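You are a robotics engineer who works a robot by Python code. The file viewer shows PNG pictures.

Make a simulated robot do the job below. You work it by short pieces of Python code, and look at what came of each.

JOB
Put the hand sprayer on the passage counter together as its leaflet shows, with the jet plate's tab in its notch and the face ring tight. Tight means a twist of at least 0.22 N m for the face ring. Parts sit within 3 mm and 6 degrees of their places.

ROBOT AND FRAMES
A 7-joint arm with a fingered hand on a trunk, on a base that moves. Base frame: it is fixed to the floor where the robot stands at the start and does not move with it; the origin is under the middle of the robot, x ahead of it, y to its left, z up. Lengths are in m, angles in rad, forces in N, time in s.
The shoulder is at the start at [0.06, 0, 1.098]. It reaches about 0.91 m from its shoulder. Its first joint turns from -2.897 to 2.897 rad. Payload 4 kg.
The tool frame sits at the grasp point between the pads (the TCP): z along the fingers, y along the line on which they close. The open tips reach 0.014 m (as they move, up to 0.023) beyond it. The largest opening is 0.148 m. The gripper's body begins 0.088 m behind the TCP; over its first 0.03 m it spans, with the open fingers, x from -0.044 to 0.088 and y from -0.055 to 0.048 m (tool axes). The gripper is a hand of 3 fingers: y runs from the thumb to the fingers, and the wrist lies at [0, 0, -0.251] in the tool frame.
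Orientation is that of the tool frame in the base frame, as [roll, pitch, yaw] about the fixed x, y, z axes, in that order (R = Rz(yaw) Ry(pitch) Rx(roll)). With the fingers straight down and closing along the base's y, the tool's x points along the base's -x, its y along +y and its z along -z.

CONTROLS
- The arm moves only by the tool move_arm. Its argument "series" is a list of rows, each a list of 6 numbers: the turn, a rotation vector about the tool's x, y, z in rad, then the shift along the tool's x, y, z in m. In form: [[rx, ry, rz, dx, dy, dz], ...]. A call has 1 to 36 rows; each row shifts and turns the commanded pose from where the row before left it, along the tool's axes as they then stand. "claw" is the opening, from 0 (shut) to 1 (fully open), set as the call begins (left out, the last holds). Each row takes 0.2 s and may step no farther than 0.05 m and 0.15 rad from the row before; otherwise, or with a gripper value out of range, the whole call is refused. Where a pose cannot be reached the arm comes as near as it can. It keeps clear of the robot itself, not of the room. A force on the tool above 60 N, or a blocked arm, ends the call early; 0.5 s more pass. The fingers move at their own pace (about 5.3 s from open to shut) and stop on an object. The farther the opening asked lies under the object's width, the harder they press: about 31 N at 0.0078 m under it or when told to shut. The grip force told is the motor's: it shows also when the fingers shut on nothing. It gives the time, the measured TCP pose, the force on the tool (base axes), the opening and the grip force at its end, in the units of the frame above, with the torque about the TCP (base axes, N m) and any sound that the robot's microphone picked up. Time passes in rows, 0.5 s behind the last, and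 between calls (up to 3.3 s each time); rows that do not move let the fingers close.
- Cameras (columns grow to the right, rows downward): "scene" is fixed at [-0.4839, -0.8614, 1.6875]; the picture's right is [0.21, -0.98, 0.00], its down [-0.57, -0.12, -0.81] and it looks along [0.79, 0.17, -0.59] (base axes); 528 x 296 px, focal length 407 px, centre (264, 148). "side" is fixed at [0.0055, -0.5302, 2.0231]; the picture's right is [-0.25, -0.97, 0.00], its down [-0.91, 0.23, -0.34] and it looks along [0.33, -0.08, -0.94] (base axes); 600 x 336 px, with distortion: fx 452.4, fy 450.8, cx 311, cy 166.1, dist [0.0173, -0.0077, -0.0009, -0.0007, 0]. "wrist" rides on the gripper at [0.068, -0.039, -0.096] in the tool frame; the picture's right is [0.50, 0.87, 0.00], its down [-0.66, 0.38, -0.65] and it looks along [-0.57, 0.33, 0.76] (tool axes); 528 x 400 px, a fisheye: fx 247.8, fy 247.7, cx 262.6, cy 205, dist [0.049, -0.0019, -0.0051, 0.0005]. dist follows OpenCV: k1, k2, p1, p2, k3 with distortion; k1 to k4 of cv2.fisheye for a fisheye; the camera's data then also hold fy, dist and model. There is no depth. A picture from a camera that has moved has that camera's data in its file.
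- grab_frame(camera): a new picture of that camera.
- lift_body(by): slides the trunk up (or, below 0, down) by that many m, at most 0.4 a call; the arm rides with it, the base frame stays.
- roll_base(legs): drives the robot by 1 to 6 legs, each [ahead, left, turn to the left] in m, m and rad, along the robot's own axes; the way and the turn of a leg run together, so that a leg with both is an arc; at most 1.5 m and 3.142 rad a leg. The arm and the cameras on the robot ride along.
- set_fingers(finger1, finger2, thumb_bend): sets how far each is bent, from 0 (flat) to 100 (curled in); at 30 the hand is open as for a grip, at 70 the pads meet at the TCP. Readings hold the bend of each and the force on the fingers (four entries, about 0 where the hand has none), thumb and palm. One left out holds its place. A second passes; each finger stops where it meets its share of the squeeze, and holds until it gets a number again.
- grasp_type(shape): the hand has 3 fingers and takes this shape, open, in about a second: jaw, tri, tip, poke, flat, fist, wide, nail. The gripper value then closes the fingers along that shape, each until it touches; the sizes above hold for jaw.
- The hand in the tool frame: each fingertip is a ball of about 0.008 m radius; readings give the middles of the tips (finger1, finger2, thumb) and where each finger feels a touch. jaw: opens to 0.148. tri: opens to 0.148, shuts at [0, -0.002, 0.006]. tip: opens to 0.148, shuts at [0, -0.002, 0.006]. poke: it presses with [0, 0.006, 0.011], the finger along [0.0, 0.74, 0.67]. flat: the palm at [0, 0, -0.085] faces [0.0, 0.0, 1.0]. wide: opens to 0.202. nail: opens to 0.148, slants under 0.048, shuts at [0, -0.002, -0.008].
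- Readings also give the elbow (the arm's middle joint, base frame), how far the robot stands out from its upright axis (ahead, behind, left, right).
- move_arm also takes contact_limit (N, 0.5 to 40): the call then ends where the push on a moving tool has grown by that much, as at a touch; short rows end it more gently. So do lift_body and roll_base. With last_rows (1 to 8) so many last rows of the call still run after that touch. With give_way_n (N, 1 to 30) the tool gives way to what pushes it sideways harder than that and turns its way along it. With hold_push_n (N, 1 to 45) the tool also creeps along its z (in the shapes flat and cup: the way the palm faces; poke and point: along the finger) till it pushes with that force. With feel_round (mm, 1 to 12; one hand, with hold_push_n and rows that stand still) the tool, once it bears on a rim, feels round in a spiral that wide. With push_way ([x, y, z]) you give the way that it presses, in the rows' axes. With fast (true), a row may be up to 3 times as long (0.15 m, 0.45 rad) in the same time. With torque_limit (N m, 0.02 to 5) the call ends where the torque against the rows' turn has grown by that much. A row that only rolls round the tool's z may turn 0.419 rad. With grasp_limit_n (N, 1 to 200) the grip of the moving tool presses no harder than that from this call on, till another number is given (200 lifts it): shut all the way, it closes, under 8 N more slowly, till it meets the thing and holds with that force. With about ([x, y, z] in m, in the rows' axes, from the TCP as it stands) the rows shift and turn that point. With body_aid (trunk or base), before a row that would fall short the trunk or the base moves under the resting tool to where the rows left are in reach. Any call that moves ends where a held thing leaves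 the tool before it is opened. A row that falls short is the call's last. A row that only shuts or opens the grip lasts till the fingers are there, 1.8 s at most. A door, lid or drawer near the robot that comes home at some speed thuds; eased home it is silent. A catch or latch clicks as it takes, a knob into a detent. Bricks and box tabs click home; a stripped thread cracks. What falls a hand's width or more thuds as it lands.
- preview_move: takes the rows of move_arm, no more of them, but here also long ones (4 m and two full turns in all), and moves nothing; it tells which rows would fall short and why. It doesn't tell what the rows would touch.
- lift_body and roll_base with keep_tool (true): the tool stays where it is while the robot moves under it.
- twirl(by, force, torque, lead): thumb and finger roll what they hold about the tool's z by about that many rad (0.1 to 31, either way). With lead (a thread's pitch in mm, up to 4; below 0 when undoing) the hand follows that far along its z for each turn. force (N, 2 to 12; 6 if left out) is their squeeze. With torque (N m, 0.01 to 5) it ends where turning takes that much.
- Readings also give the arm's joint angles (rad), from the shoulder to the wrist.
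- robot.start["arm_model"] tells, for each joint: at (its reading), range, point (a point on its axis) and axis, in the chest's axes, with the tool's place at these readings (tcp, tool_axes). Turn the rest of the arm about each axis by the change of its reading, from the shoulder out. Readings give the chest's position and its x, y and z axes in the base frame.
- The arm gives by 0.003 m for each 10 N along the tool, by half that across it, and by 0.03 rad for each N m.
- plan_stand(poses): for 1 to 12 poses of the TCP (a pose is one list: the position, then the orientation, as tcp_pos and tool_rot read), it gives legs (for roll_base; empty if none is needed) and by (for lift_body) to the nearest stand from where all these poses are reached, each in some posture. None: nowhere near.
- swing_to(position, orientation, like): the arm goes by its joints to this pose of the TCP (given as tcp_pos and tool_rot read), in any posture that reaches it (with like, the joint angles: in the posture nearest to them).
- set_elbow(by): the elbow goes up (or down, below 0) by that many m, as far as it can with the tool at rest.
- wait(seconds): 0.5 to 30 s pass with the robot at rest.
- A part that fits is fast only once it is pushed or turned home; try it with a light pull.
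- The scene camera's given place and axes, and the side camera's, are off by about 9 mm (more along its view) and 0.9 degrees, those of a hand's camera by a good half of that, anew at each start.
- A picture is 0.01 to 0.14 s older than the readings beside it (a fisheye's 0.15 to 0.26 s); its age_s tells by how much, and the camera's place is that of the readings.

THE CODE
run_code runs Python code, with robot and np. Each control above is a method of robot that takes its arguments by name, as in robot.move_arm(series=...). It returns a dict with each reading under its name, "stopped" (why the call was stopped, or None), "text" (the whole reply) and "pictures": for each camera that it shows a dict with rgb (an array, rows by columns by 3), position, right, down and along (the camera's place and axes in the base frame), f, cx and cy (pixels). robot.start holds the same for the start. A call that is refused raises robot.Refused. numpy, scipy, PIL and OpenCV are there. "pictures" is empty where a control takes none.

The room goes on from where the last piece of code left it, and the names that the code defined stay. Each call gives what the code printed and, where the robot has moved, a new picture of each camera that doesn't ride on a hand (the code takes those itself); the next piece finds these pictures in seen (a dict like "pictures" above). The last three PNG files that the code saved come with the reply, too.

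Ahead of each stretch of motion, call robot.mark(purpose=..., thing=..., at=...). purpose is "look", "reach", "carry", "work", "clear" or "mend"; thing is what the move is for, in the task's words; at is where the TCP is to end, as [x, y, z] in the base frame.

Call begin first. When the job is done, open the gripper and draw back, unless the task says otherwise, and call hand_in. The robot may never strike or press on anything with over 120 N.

Request:
begin()

```text
The code runs in /workdir/runs/start0.
clock: 0.0
tcp_pos: [0.0955, -0.2938, 1.1064]
tool_rot: [-3.141, 0.0, -3.141]
contact_force: [-0.4, 0.2, -0.3]
moment: [0.0, 0.02, -0.02]
finger_gap: 0.1482
finger_force: 0.0
shape: jaw
bend: [30.0, 30.0, 30.0]
finger forces: [0.1, 0.0, 0.1, 0.0, 0.0, 0.0]
fingertips: [[0.0711, 0.0412, 0.0059], [-0.0709, 0.0414, 0.0067], [0.0005, -0.082, 0.0054]]
joint angles: [-0.021, -0.536, -1.079, 2.093, -0.48, 1.351, -2.45]
elbow: [-0.0955, -0.0337, 1.3956]
trunk travel left (down, up): [-0.533, 0.057]
robot x, y, heading: [0.0005, -0.0019, 0.001]
stands out: [0.261, 0.285, 0.364, 0.386]
chest position: [-0.0001, -0.0006, 1.0973]
chest axes: [[1.0, 0.0, 0.0001], [0.0, 1.0, 0.0], [-0.0001, 0.0, 1.0]]
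at 0 s; pictures: scene, side
```

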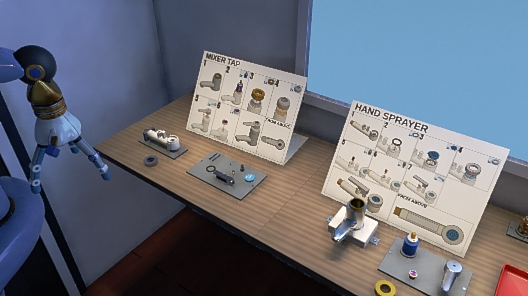

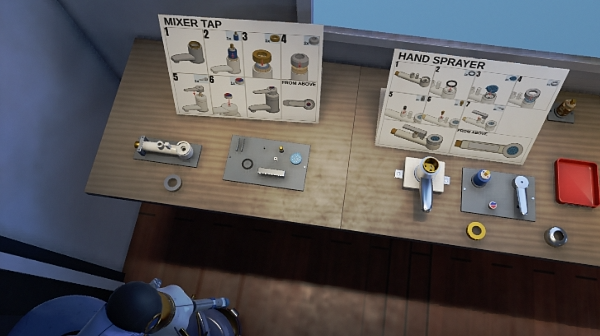

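```python
from PIL import Image
import cv2
print(robot.start.keys())
print(robot.start['text'])
print(robot.start['arm_model'])
P=robot.start['pictures']
for k,v in P.items():
    print(k,{a:b for a,b in v.items() if a!='rgb'})
def crop(img,box,s,name):
    im=Image.fromarray(np.asarray(img).astype(np.uint8)).crop(box)
    im=im.resize((im.width*s,im.height*s),Image.BICUBIC); im.save(name)
crop(P['side']['rgb'],(370,40,580,180),6,'a.png')
crop(P['scene']['rgb'],(315,90,515,260),6,'b.png')
crop(P['side']['rgb'],(120,120,320,205),7,'c.png')
```

```text
dict_keys(['stopped', 'text', 'clock', 'tcp_pos', 'tool_rot', 'contact_force', 'moment', 'finger_gap', 'finger_force', 'shape', 'bend', 'finger forces', 'fingertips', 'joint angles', 'elbow', 'trunk travel left (down, up)', 'robot x, y, heading', 'stands out', 'chest position', 'chest axes', 'pictures', 'arm_model'])
clock: 0.0
tcp_pos: [0.0955, -0.2938, 1.1064]
tool_rot: [-3.141, 0.0, -3.141]
contact_force: [-0.4, 0.2, -0.3]
moment: [0.0, 0.02, -0.02]
finger_gap: 0.1482
finger_force: 0.0
shape: jaw
bend: [30.0, 30.0, 30.0]
finger forces: [0.1, 0.0, 0.1, 0.0, 0.0, 0.0]
fingertips: [[0.0711, 0.0412, 0.0059], [-0.0709, 0.0414, 0.0067], [0.0005, -0.082, 0.0054]]
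joint angles: [-0.021, -0.536, -1.079, 2.093, -0.48, 1.351, -2.45]
elbow: [-0.0955, -0.0337, 1.3956]
trunk travel left (down, up): [-0.533, 0.057]
robot x, y, heading: [0.0005, -0.0019, 0.001]
stands out: [0.261, 0.285, 0.364, 0.386]
chest position: [-0.0001, -0.0006, 1.0973]
chest axes: [[1.0, 0.0, 0.0001], [0.0, 1.0, 0.0], [-0.0001, 0.0, 1.0]]
{'at': [-0.02025, -0.53617, -1.07914, 2.09178, -0.47962, 1.35019, -2.45097], 'range': [[-2.86234, 2.86234], [-1.46608, 2.05949], [-2.56563, 2.56563], [0.03491, 2.56563], [-2.86234, 2.86234], [-2.00713, 2.00713], [-3.00197, 3.00197]], 'point': [[0.0601, 0.0, -0.1617], [0.0601, 0.0, 0.0002], [0.0085, -0.0011, 0.087], [-0.0963, -0.0354, 0.2984], [-0.0404, -0.1294, 0.3073], [0.0963, -0.2948, 0.2592], [0.0962, -0.2948, 0.1892]], 'axis': [[-0.0001, 0.0, -1.0], [-0.0203, 0.9998, 0.0], [-0.5106, -0.0104, 0.8598], [0.7482, 0.4873, 0.4502], [0.6216, -0.7521, -0.2188], [0.7708, 0.6371, -0.0001], [-0.0001, 0.0, -1.0]], 'slides': [False, False, False, False, False, False, False], 'tcp': [0.0962, -0.2948, 0.0085], 'tool_axes': [[-1.0, 0.0, 0.0001], [0.0, 1.0, 0.0], [-0.0001, 0.0, -1.0]]}
scene {'position': array([-0.4839, -0.8614,  1.6875]), 'right': array([ 0.2107, -0.9776,  0.    ]), 'down': array([-0.5735, -0.1236, -0.8098]), 'along': array([ 0.7917,  0.1706, -0.5866]), 'f': 406.6, 'cx': 264.0, 'cy': 148.0, 'age_s': 0.037}
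wrist {'position': array([ 0.029 , -0.3336,  1.2017]), 'right': array([-0.4994,  0.8663,  0.001 ]), 'down': array([0.6558, 0.3773, 0.6539]), 'along': array([ 0.5661,  0.3272, -0.7566]), 'f': 247.8, 'cx': 262.6, 'cy': 205.0, 'fy': 247.7, 'dist': array([ 0.049 , -0.0019, -0.0051,  0.0005]), 'model': 'fisheye', 'age_s': 0.171}
side {'position': array([ 0.0055, -0.5302,  2.0231]), 'right': array([-0.2478, -0.9688,  0.    ]), 'down': array([-0.9113,  0.2331, -0.3394]), 'along': array([ 0.3288, -0.0841, -0.9406]), 'f': 452.4, 'cx': 311.0, 'cy': 166.1, 'fy': 450.8, 'dist': array([ 0.0173, -0.0077, -0.0009, -0.0007,  0.    ]), 'model': 'radial', 'age_s': 0.044}
at 0 s; pictures: a.png, b.png, c.png
```

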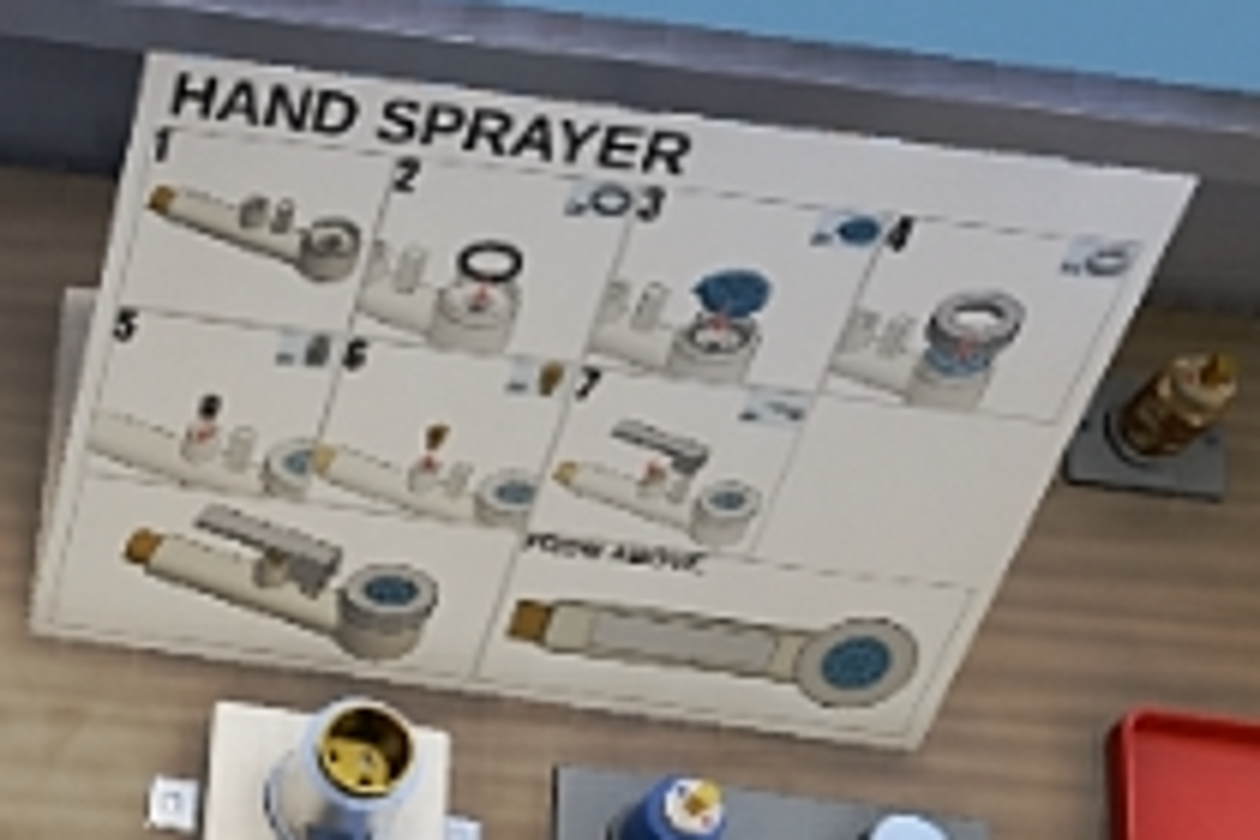

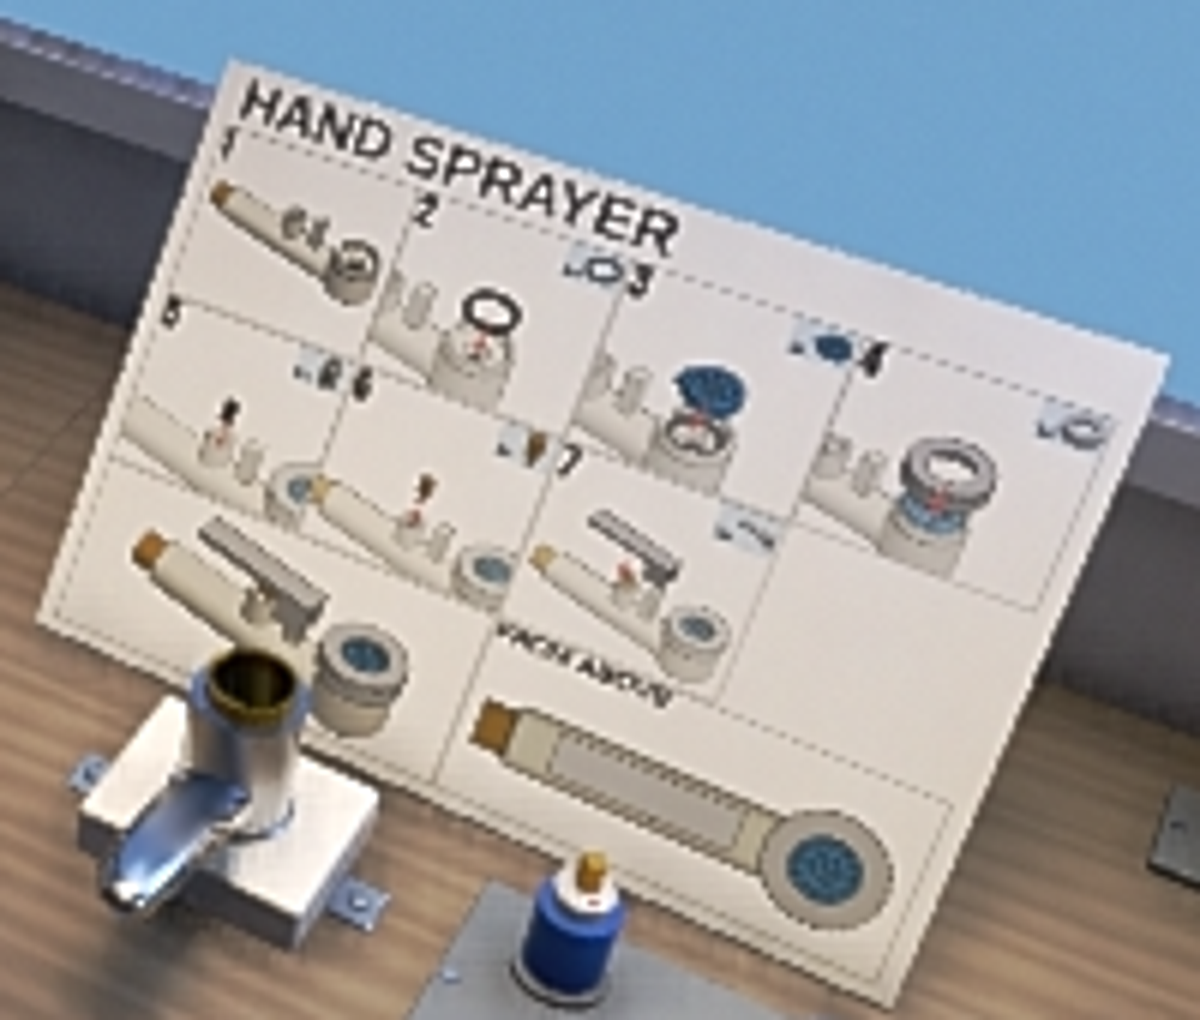

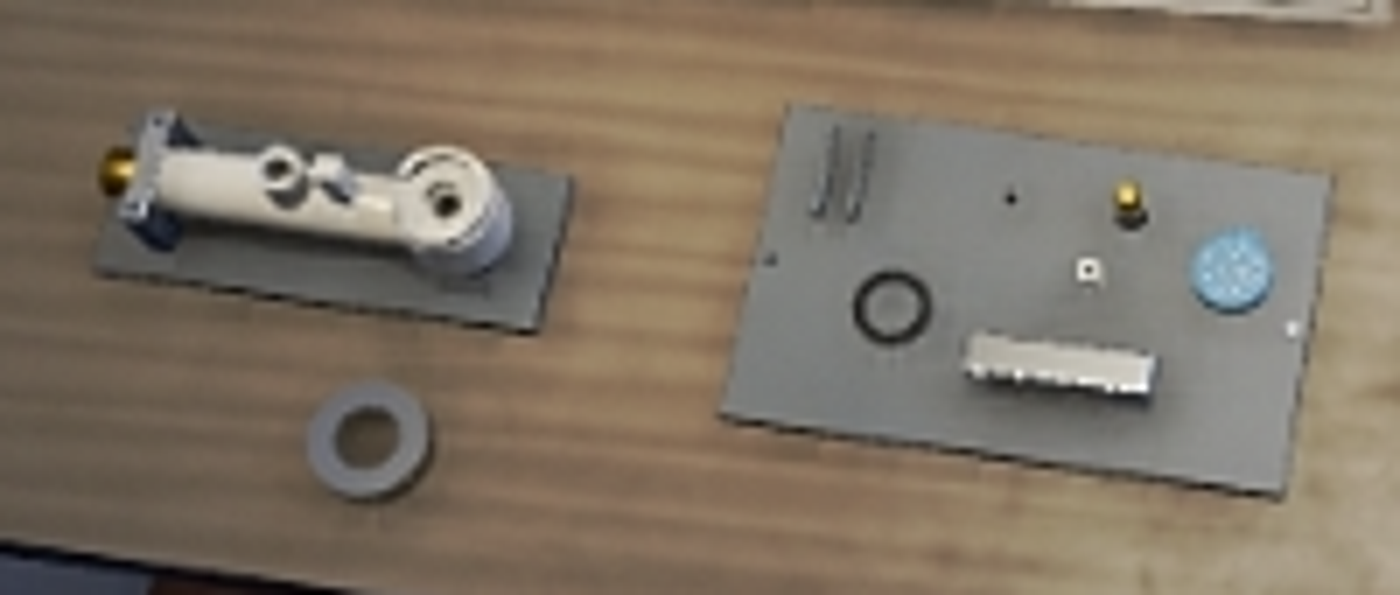

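```python
import time
from scipy.spatial.transform import Rotation as Rot
def avg(cam,n=8):
    ims=[]
    for i in range(n):
        r=robot.grab_frame(camera=cam); p=r['pictures'][cam]; ims.append(p['rgb'].astype(float))
    q=dict(p); q['rgb']=np.mean(ims,0); q['_r']=r
    return q
t=time.time()
S=avg('side',8); C=avg('scene',8); print(time.time()-t, C['_r']['text'])
def ray(p,u,v):
    fy=p.get('fy',p['f'])
    K=np.array([[p['f'],0,p['cx']],[0,fy,p['cy']],[0,0,1.]])
    pt=np.array([[[u,v]]],float)
    if p.get('model')=='fisheye': x,y=cv2.fisheye.undistortPoints(pt,K,np.array(p['dist']))[0,0]
    elif p.get('model')=='radial': x,y=cv2.undistortPoints(pt,K,np.array(p['dist']))[0,0]
    else: x,y=(u-p['cx'])/p['f'],(v-p['cy'])/fy
    d=x*np.array(p['right'])+y*np.array(p['down'])+np.array(p['along'])
    return np.array(p['position']),d/np.linalg.norm(d)
def onz(p,u,v,z):
    o,d=ray(p,u,v); return o+d*(z-o[2])/d[2]
def tri(*obs):
    A=np.zeros((3,3));b=np.zeros(3);rs=[]
    for p,u,v in obs:
        o,d=ray(p,u,v);M=np.eye(3)-np.outer(d,d);A+=M;b+=M@o;rs.append((o,M))
    x=np.linalg.solve(A,b)
    return x,[float(np.linalg.norm(M@(x-o))) for o,M in rs]
def proj(p,X):
    X=np.atleast_2d(np.array(X,float))-p['position']
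    c=np.stack([X@p['right'],X@p['down'],X@p['along']],1)
    fy=p.get('fy',p['f'])
    K=np.array([[p['f'],0,p['cx']],[0,fy,p['cy']],[0,0,1.]])
    if p.get('model')=='fisheye':
        r=np.hypot(c[:,0],c[:,1]);th=np.arctan2(r,c[:,2]);k=p['dist']
        td=th*(1+k[0]*th**2+k[1]*th**4+k[2]*th**6+k[3]*th**8)
        s=td/np.maximum(r,1e-12)
        return np.stack([p['f']*c[:,0]*s+p['cx'],fy*c[:,1]*s+p['cy']],1)
    return cv2.projectPoints(c,np.zeros(3),np.zeros(3),K,np.array(p.get('dist',np.zeros(5)),float))[0][:,0]
crop(C['rgb'],(130,115,280,210),8,'a.png')
crop(S['rgb'],(215,125,320,200),12,'b.png')
crop(S['rgb'],(125,125,215,200),12,'c.png')
```

```text
5.452899932861328 taken
at 0 s; pictures: a.png, b.png, c.png
```

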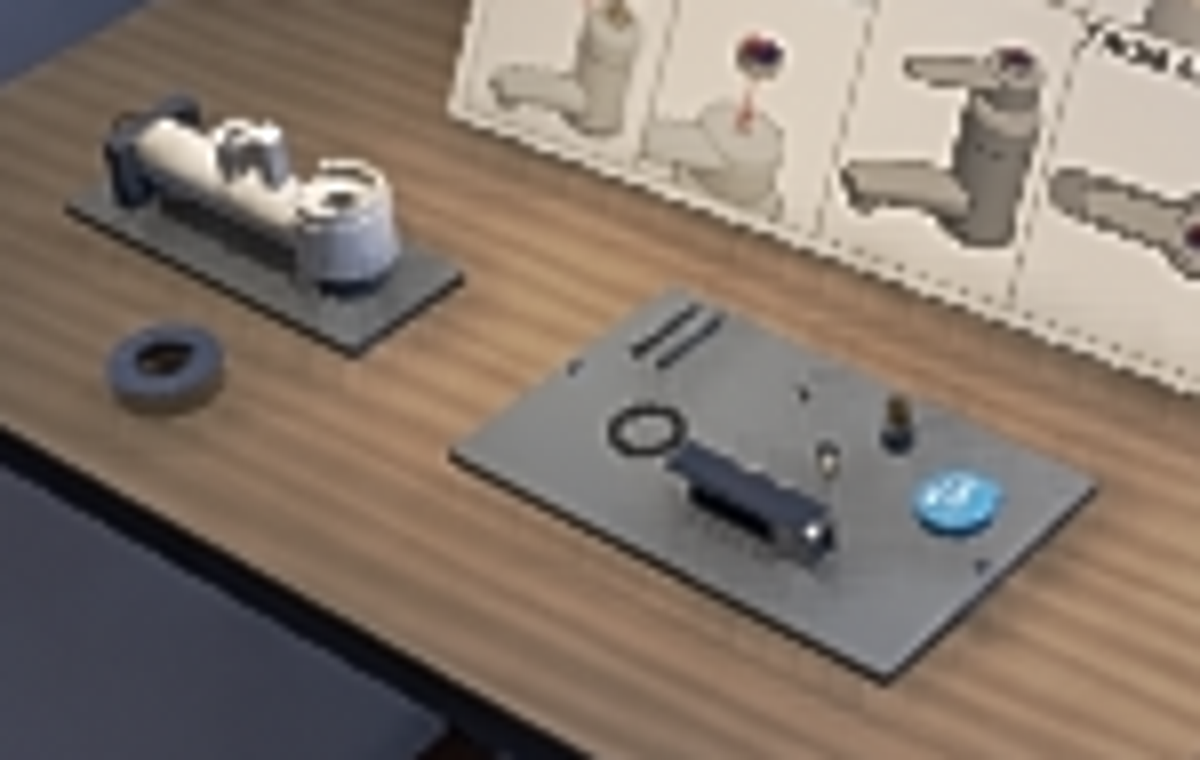

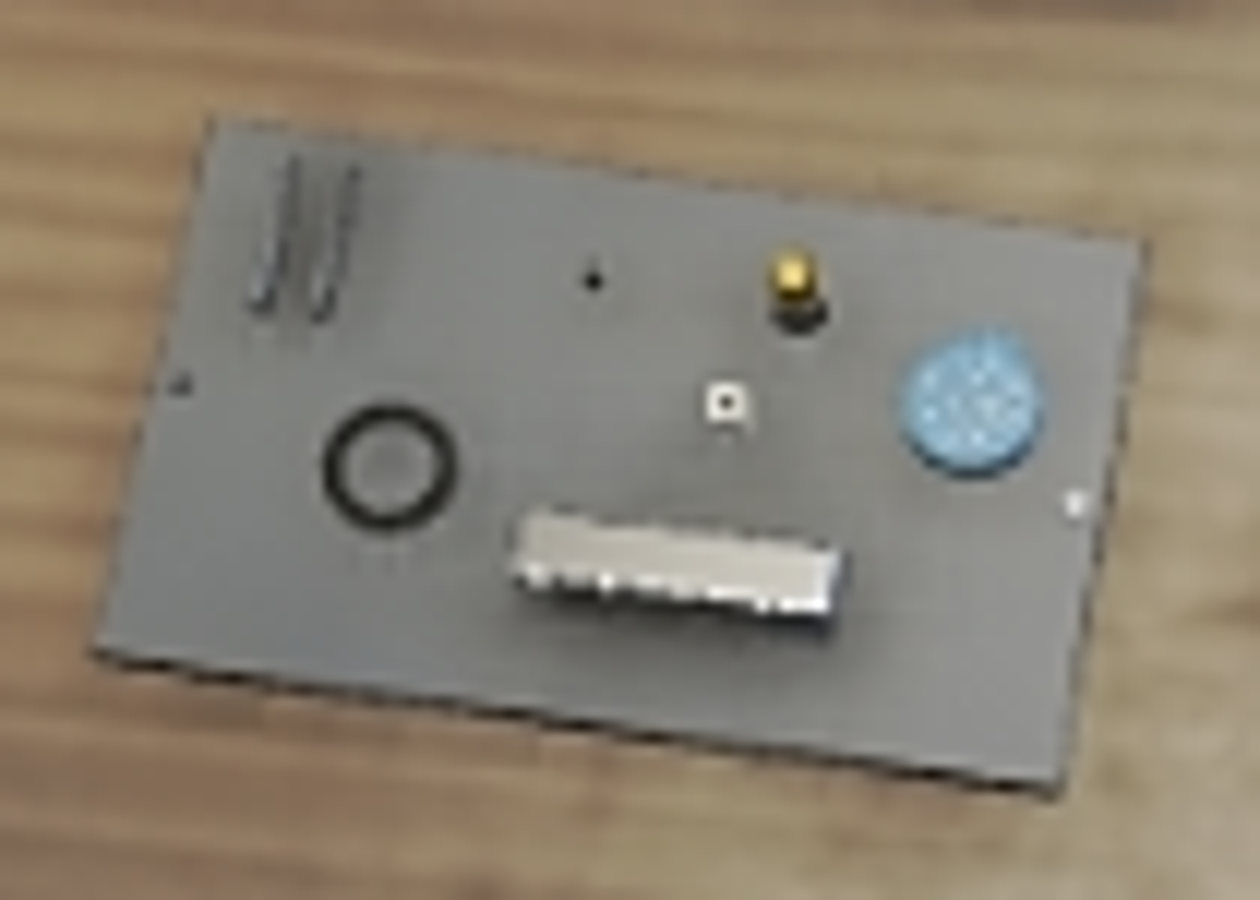

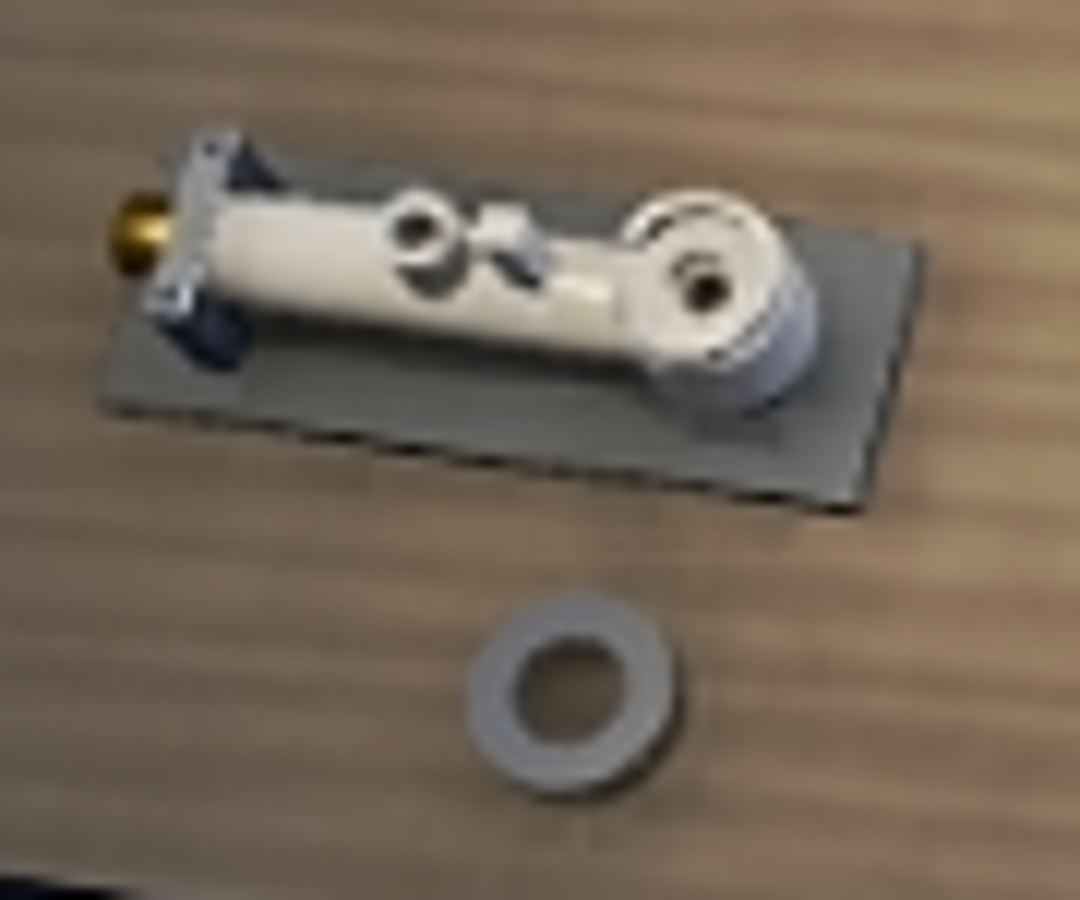

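```python
def cs(x,y): return (C,130+x/8-.5,115+y/8-.5)
def s1(x,y): return (S,215+x/12-.5,125+y/12-.5)
def s2(x,y): return (S,125+x/12-.5,125+y/12-.5)
pts={'mat_fl':(cs(450,452),s1(92,648)),'mat_fr':(cs(885,678),s1(1060,788)),'mat_br':(cs(1098,482),s1(1145,238)),'mat_bl':(cs(678,288),s1(212,118)),
'seal':(cs(647,428),s1(390,467)),'jet':(cs(957,499),s1(972,403)),'plunger':(cs(898,402),s1(793,272)),'spring':(cs(827,450),s1(725,402)),
'lever_l':(cs(680,455),s1(522,545)),'lever_r':(cs(820,520),s1(835,580)),
'ring':(cs(165,358),s2(570,692)),'head':(cs(343,190),s2(703,275)),'bore':(cs(235,133),s2(415,228)),'post':(cs(265,132),s2(502,225)),
'pl_fr':(cs(357,350),s2(860,508)),'pl_br':(cs(465,272),s2(922,243)),'pl_fl':(cs(65,205),s2(100,402))}
for k,o in pts.items():
    x,e=tri(*o); print(k,x.round(4),np.round(e,4))
for uv in [(86,192),(340,228),(600,265),(135,38),(157,14),(325,27),(176,114),(319,124)]:
    print(uv,onz(S,*uv,0.86).round(3))
W=robot.grab_frame(camera='wrist')['pictures']['wrist']
crop(W['rgb'],(0,0,528,400),2,'a.png')
crop(C['rgb'],(0,0,528,296),3,'b.png')
crop(S['rgb'],(0,0,600,336),2,'c.png')
```

```text
mat_fl [ 0.4365 -0.4015  0.8732] [0.0085 0.0085]
mat_fr [ 0.3521 -0.6024  0.8685] [0.0078 0.0078]
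mat_br [ 0.4762 -0.6546  0.869 ] [0.009 0.009]
mat_bl [ 0.558  -0.4543  0.8736] [0.011 0.011]
seal [ 0.4603 -0.4752  0.8788] [0.009 0.009]
jet [ 0.4428 -0.6059  0.8792] [0.0092 0.0092]
plunger [ 0.4778 -0.5736  0.8943] [0.0094 0.0094]
spring [ 0.4543 -0.5514  0.8852] [0.0088 0.0088]
lever_l [ 0.4288 -0.5004  0.8945] [0.0088 0.0088]
lever_r [ 0.4031 -0.5645  0.8948] [0.0078 0.0078]
ring [ 0.4545 -0.2737  0.8861] [0.0089 0.0089]
head [ 0.5266 -0.3257  0.9272] [0.0094 0.0094]
bore [ 0.5509 -0.2679  0.9317] [0.0095 0.0095]
post [ 0.542  -0.2877  0.9408] [0.0086 0.0086]
pl_fr [ 0.4854 -0.3416  0.8776] [0.0098 0.0098]
pl_br [ 0.5454 -0.3658  0.8781] [0.0096 0.0096]
pl_fl [ 0.5498 -0.1819  0.8833] [0.0092 0.0092]
(86, 192) [ 0.489 -0.035  0.86 ]
(340, 228) [ 0.227 -0.665  0.86 ]
(600, 265) [-0.027 -1.274  0.86 ]
(135, 38) [ 0.945 -0.22   0.86 ]
(157, 14) [ 1.017 -0.297  0.86 ]
(325, 27) [ 0.842 -0.789  0.86 ]
(176, 114) [ 0.66  -0.301  0.86 ]
(319, 124) [ 0.53  -0.688  0.86 ]
at 0 s; pictures: a.png, b.png, c.png
```

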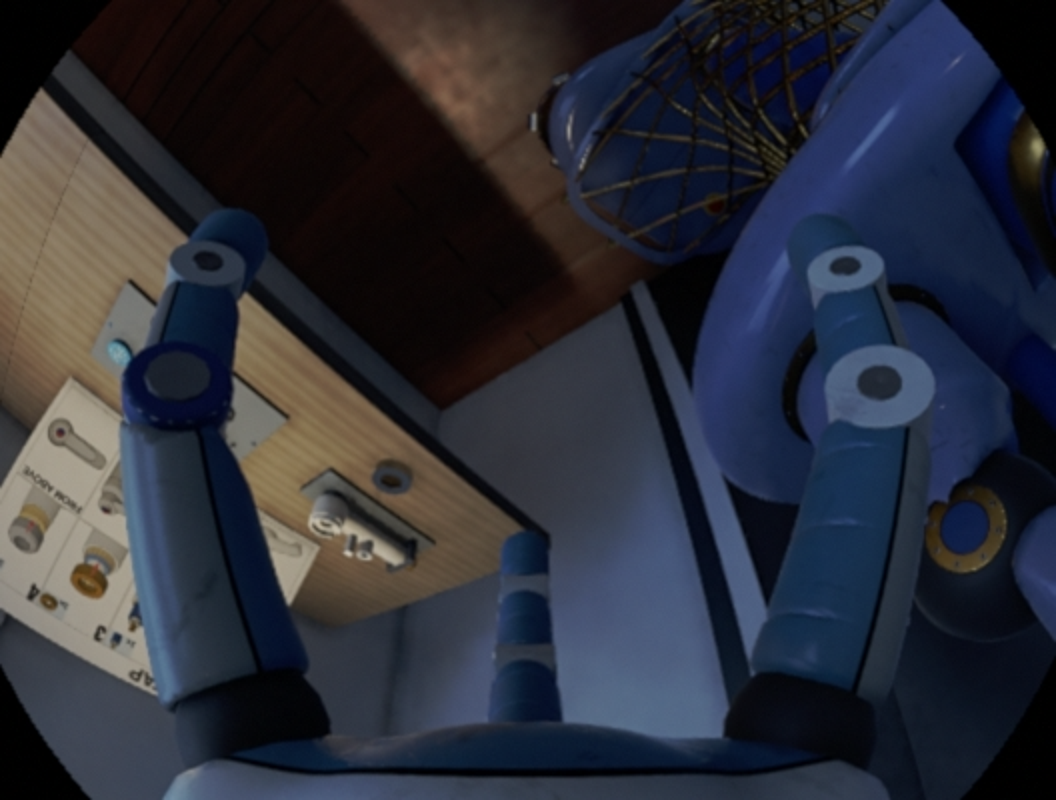

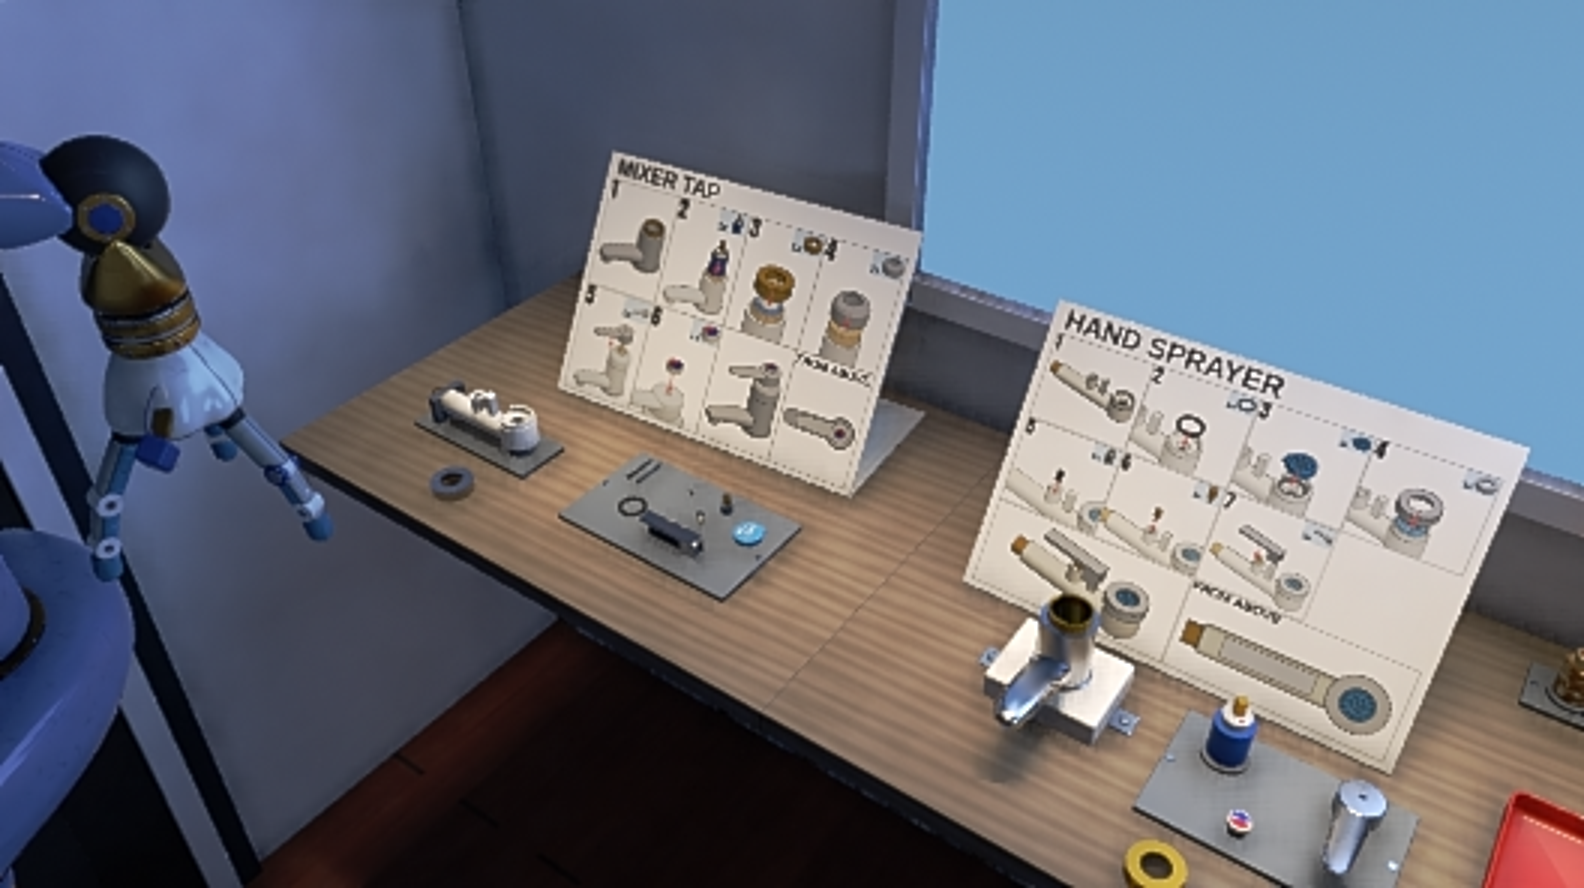

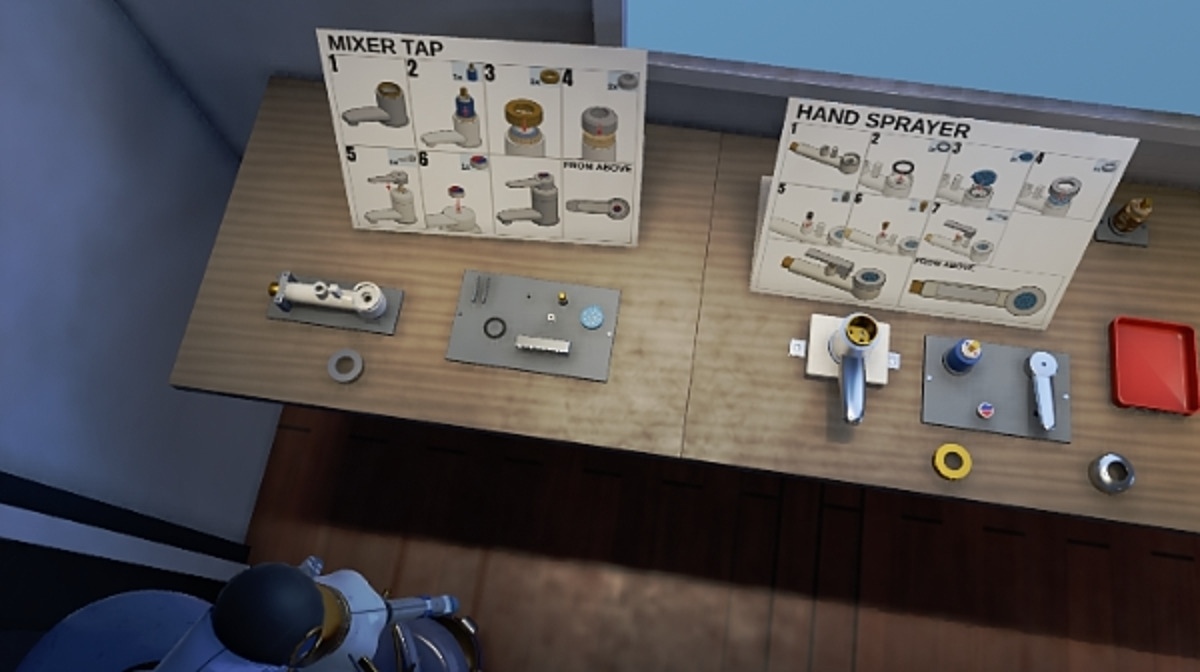

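```python
R0=np.diag([-1.,1,-1])
def Rpsi(deg): return Rot.from_euler('z',deg,degrees=True).as_matrix()@R0
def rpy(R): return Rot.from_matrix(R).as_euler('xyz')
def Rof(r): return Rot.from_euler('xyz',r['tool_rot']).as_matrix()
def psi_of(R):
    M=R@R0; return np.degrees(np.arctan2(M[1,0],M[0,0]))
last=robot.start
LOG=[]
def show(r):
    global last
    last=r; LOG.append({k:v for k,v in r.items() if k!='pictures'})
    print(r['text']); print('stopped:',r['stopped'],'psi %.1f'%psi_of(Rof(r)))
    return r
print(robot.plan_stand(poses=[[.443,-.606,.88,*rpy(Rpsi(-120))],[.55,-.268,.95,*rpy(Rpsi(-120))],[.4545,-.2737,.88,*rpy(Rpsi(0))]])['text'])
robot.mark(purpose='reach',thing='hand sprayer parts',at=[-0.036,-0.568,1.106])
r=show(robot.roll_base(legs=[[0.04,-0.26,-0.397]]))
```

```text
legs: [[0.15, -0.15, 0.0]]
by: 0.0
clock: 2.3
tcp_pos: [-0.0341, -0.5686, 1.1054]
tool_rot: [-3.142, -0.001, 2.751]
contact_force: [0.6, -0.1, 0.1]
moment: [0.0, 0.03, 0.01]
finger_gap: 0.1482
finger_force: 0.0
shape: jaw
bend: [30.0, 30.0, 30.0]
finger forces: [0.0, 0.1, 0.0, 0.0, 0.1, 0.0]
fingertips: [[0.0711, 0.0412, 0.0059], [-0.0709, 0.0414, 0.0067], [0.0005, -0.082, 0.0054]]
joint angles: [-0.021, -0.536, -1.079, 2.093, -0.48, 1.351, -2.45]
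elbow: [-0.1109, -0.2567, 1.3977]
trunk travel left (down, up): [-0.533, 0.057]
robot x, y, heading: [-0.011, -0.2624, -0.393]
stands out: [0.261, 0.327, 0.364, 0.386]
chest position: [-0.0101, -0.2596, 1.0964]
chest axes: [[0.9245, -0.3812, 0.0], [0.3812, 0.9245, 0.0003], [-0.0001, -0.0002, 1.0]]
stopped: None psi -22.4
at 2 s; pictures: scene, side
```

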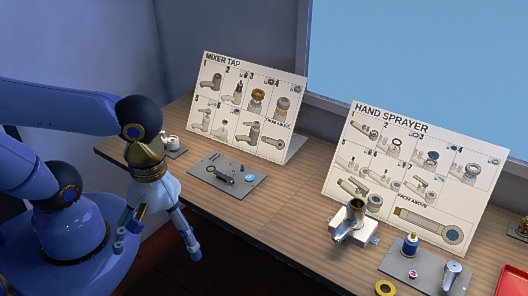

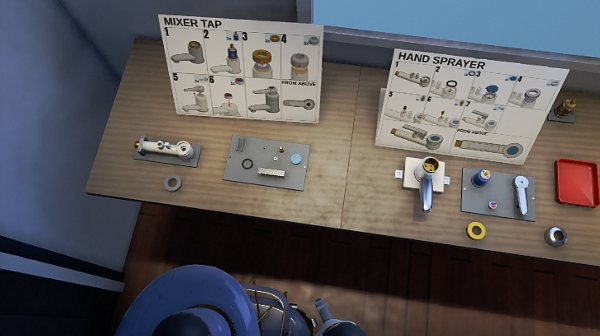

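```python
from scipy.spatial.transform import Slerp
from scipy.interpolate import PchipInterpolator
def rows_from(poses,p0,Ra):
    rows=[];p=np.array(p0,float);R=Ra
    for q,Q in poses:
        rows.append([*Rot.from_matrix(R.T@Q).as_rotvec(),*(R.T@(q-p))]);p=np.array(q);R=Q
    return [[float(a) for a in r] for r in rows]
CMD=[np.array(last['tcp_pos'],float),Rof(last)]
def sync(): CMD[0]=np.array(last['tcp_pos'],float);CMD[1]=Rof(last)
def path(wps,R1=None,step=0.04,rstep=0.12,nmin=2):
    p0,Ra=CMD
    if R1 is None:R1=Ra
    Wp=np.array([p0]+[np.array(w,float) for w in wps])
    d=np.r_[0,np.cumsum(np.linalg.norm(np.diff(Wp,axis=0),axis=1)+1e-9)]
    f=PchipInterpolator(d/d[-1],Wp)
    ss=np.linspace(0,1,400);pp=f(ss);L=np.r_[0,np.cumsum(np.linalg.norm(np.diff(pp,axis=0),axis=1)+1e-12)]
    rv=Rot.from_matrix(R1@Ra.T).as_rotvec();ang=np.linalg.norm(rv)
    n=max(nmin,int(np.ceil(1.2*L[-1]/step)),int(np.ceil(1.2*ang/rstep)))
    t=np.arange(1,n+1)/n; e=t-0.2*np.sin(2*np.pi*t)/(2*np.pi)
    return [(f(np.interp(a*L[-1],L,ss)),Rot.from_rotvec(rv*a).as_matrix()@Ra) for a in e]
def brief(r):
    global last
    last=r; LOG.append({k:v for k,v in r.items() if k!='pictures'})
    skip=('elbow','trunk','robot x','stands','chest','shape')
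    print(' | '.join(l for l in r['text'].split('\n') if not l.startswith(skip)),'| stopped:',r['stopped'],'| psi %.1f'%psi_of(Rof(r)))
    return r
def go(wps,psi=None,R=None,step=0.04,rstep=0.12,still=0,nmin=2,**kw):
    if np.ndim(wps)==1:wps=[wps]
    R1=R if R is not None else (None if psi is None else Rpsi(psi))
    ps=path(wps,R1,step,rstep,nmin); rows=rows_from(ps,*CMD)+[[0.]*6]*still
    r=brief(robot.move_arm(series=rows,**kw))
    if r['stopped'] or 'hold_push_n' in kw or 'give_way_n' in kw: sync()
    else:
        CMD[0],CMD[1]=ps[-1]
        print('  meas-cmd mm',((np.array(r['tcp_pos'])-CMD[0])*1e3).round(1),'rot',Rot.from_matrix(Rof(r)@CMD[1].T).as_rotvec().round(4))
    return r
def prev(wps,psi=None):
    if np.ndim(wps)==1:wps=[wps]
    ps=path(wps,None if psi is None else Rpsi(psi)); print(len(ps),robot.preview_move(series=rows_from(ps,*CMD))['text'])
V={}
def snap(name,n=6,s=3,gain=1.0):
    robot.grab_frame(camera='wrist')
    q=avg('wrist',n); q['tcp']=np.array(last['tcp_pos']);q['R']=Rof(last);q['tips']=np.array(last['fingertips']);q['gap']=last['finger_gap'];q['cmd']=(CMD[0].copy(),CMD[1].copy());V[name]=q
    crop(bright(q['rgb']),(0,0,528,400),s,'w.png'); return q
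def bright(im,g=0.75): return 255*(np.clip(im,0,255)/255)**g
q=snap('v0')
prev([[0.36,-0.535,1.02]],-100)
robot.mark(purpose='reach',thing='seal ring',at=[0.46,-0.475,0.885])
brief(robot.grasp_type(shape='nail'))
go([[0.36,-0.535,1.02]],-100,claw=0.55)
q=snap('v1')
```

```text
14 every row is in reach
fingertips at the last pose, as now bent (base frame): [[0.413, -0.472, 1.015], [0.389, -0.612, 1.015], [0.28, -0.521, 1.015]]
clock: 3.2 | tcp_pos: [-0.0331, -0.5674, 1.1058] | tool_rot: [-3.142, -0.001, 2.751] | contact_force: [0.2, -1.2, 0.3] | moment: [0.02, -0.02, 0.01] | finger_gap: 0.1482 | finger_force: 0.1 | bend: [30.0, 30.0, 30.0] | finger forces: [0.0, 0.0, 0.0, 0.1, 0.1, 0.0] | fingertips: [[0.0711, 0.0412, 0.0059], [-0.0709, 0.0414, 0.0067], [0.0005, -0.082, 0.0054]] | joint angles: [-0.021, -0.536, -1.079, 2.093, -0.48, 1.351, -2.45] | stopped: None | psi -22.4
clock: 6.6 | tcp_pos: [0.3609, -0.532, 1.0226] | tool_rot: [-3.14, -0.003, 1.398] | contact_force: [0.8, 0.1, 0.6] | moment: [0.01, -0.01, 0.0] | finger_gap: 0.0814 | finger_force: 0.1 | bend: [48.0, 48.0, 48.0] | finger forces: [0.0, 0.0, 0.0, 0.0, 0.0, 0.1] | fingertips: [[0.0425, 0.0242, 0.006], [-0.0424, 0.0232, 0.0065], [-0.0004, -0.0495, 0.0058]] | joint angles: [-0.182, 0.258, -0.538, 1.916, 0.155, 1.009, -0.644] | joints allow a turn about the tool's z of: [4.538, -2.443] | stopped: None | psi -99.9
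  meas-cmd mm [0.9 3.  2.6] rot [0.0032 0.0011 0.0017]
at 7 s; pictures: scene, side, w.png
```

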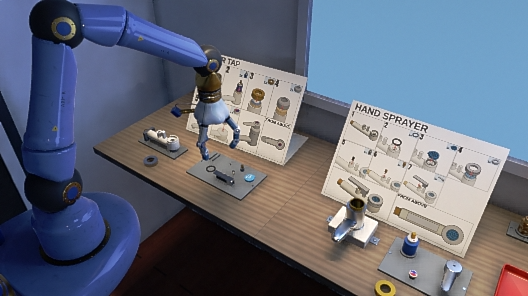

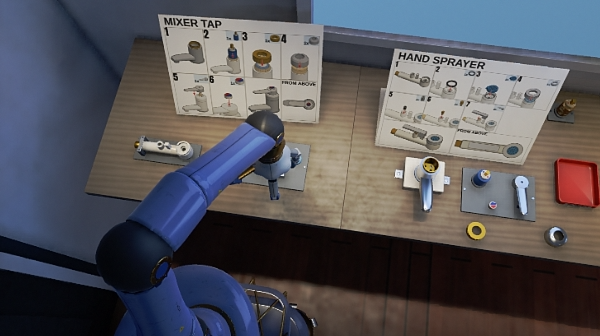

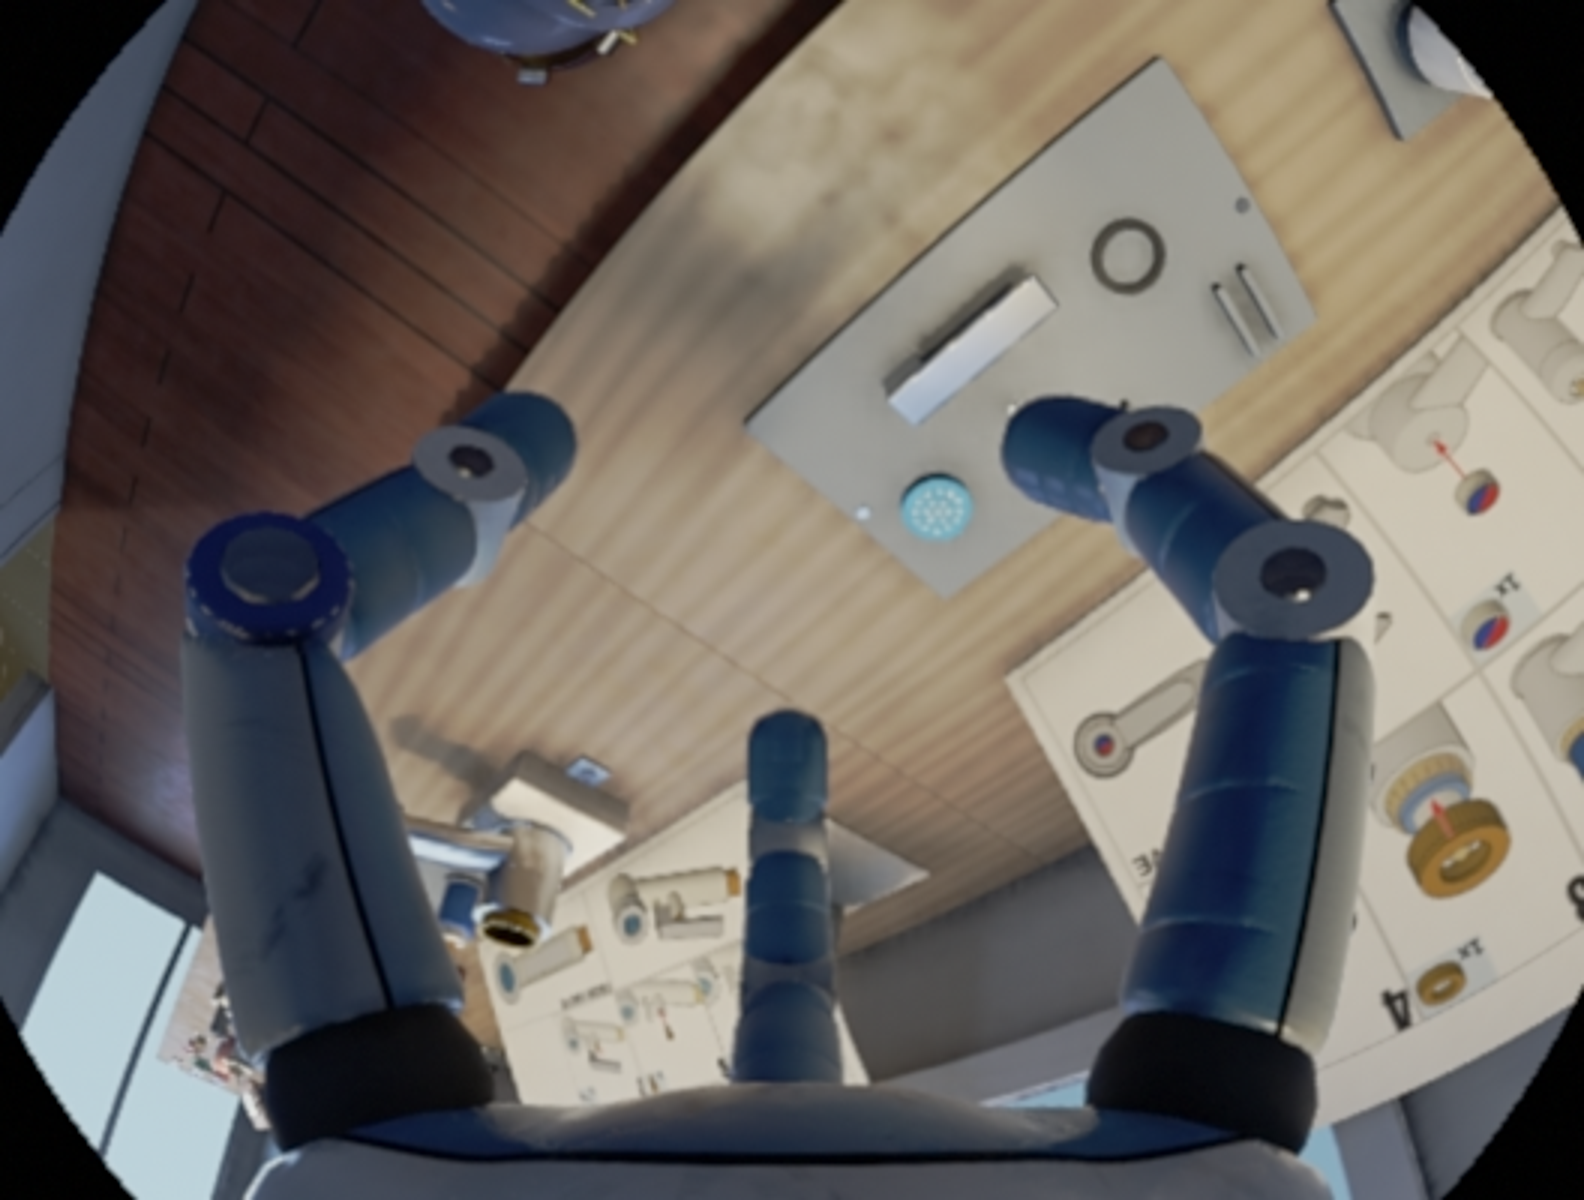

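```python
def w(name,x,y,s=3): return (V[name],x/s-.5,y/s-.5)
print(tri(w('v1',1128,256),s1(390,467)),tri(w('v1',1128,256),cs(647,428)),onz(*w('v1',1128,256),0.875))
q=V['v1']
def mount(q):
    R=q['R'];return R.T@(q['position']-q['tcp']),R.T@np.stack([q['right'],q['down'],q['along']],1)
print(mount(V['v0']),mount(V['v1']))
go([[0.458,-0.478,0.955]],-115,claw=0.32)
q=snap('v2')
print(mount(q))
```

```text
(array([ 0.45366574, -0.4678755 ,  0.88346826]), [0.00023667129171582645, 0.00023667129171592207]) (array([ 0.46486055, -0.47477411,  0.87301833]), [0.008300668245051953, 0.008300668245051952]) [ 0.45779798 -0.46832536  0.875     ]
(array([ 0.06612952, -0.03893783, -0.09604979]), array([[ 5.00424078e-01, -6.55819778e-01, -5.65305501e-01],
       [ 8.65777997e-01,  3.78928541e-01,  3.26877977e-01],
       [-1.46904718e-04, -6.52901845e-01,  7.57468289e-01]])) (array([ 0.06613233, -0.03813781, -0.09424141]), array([[ 5.01435891e-01, -6.53600860e-01, -5.66899593e-01],
       [ 8.65271564e-01,  3.79337686e-01,  3.27950841e-01],
       [ 7.26238527e-04, -6.54968728e-01,  7.55681353e-01]]))
clock: 8.5 | tcp_pos: [0.4574, -0.477, 0.955] | tool_rot: [3.141, 0.0, 1.136] | contact_force: [-0.5, -0.2, 0.6] | moment: [0.02, -0.01, 0.01] | finger_gap: 0.0475 | finger_force: 0.1 | bend: [61.0, 61.0, 50.0] | finger forces: [0.0, 0.1, 0.1, 0.0, 0.0, 0.0] | fingertips: [[0.0272, 0.0159, -0.0082], [-0.0278, 0.0152, -0.0082], [-0.0008, -0.0318, -0.0082]] | joint angles: [-0.339, 0.508, -0.506, 1.798, 0.304, 0.909, -0.257] | joints allow a turn about the tool's z of: [3.84, -3.84] | stopped: None | psi -114.9
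  meas-cmd mm [-0.6  1.   0. ] rot [-0.0003 -0.0005  0.0015]
(array([ 0.06740539, -0.0380858 , -0.09442259]), array([[ 0.50089472, -0.65530535, -0.56538126],
       [ 0.86554601,  0.37706725,  0.32983607],
       [-0.00298703, -0.65457664,  0.75609561]]))
at 9 s; pictures: scene, side, w.png
```

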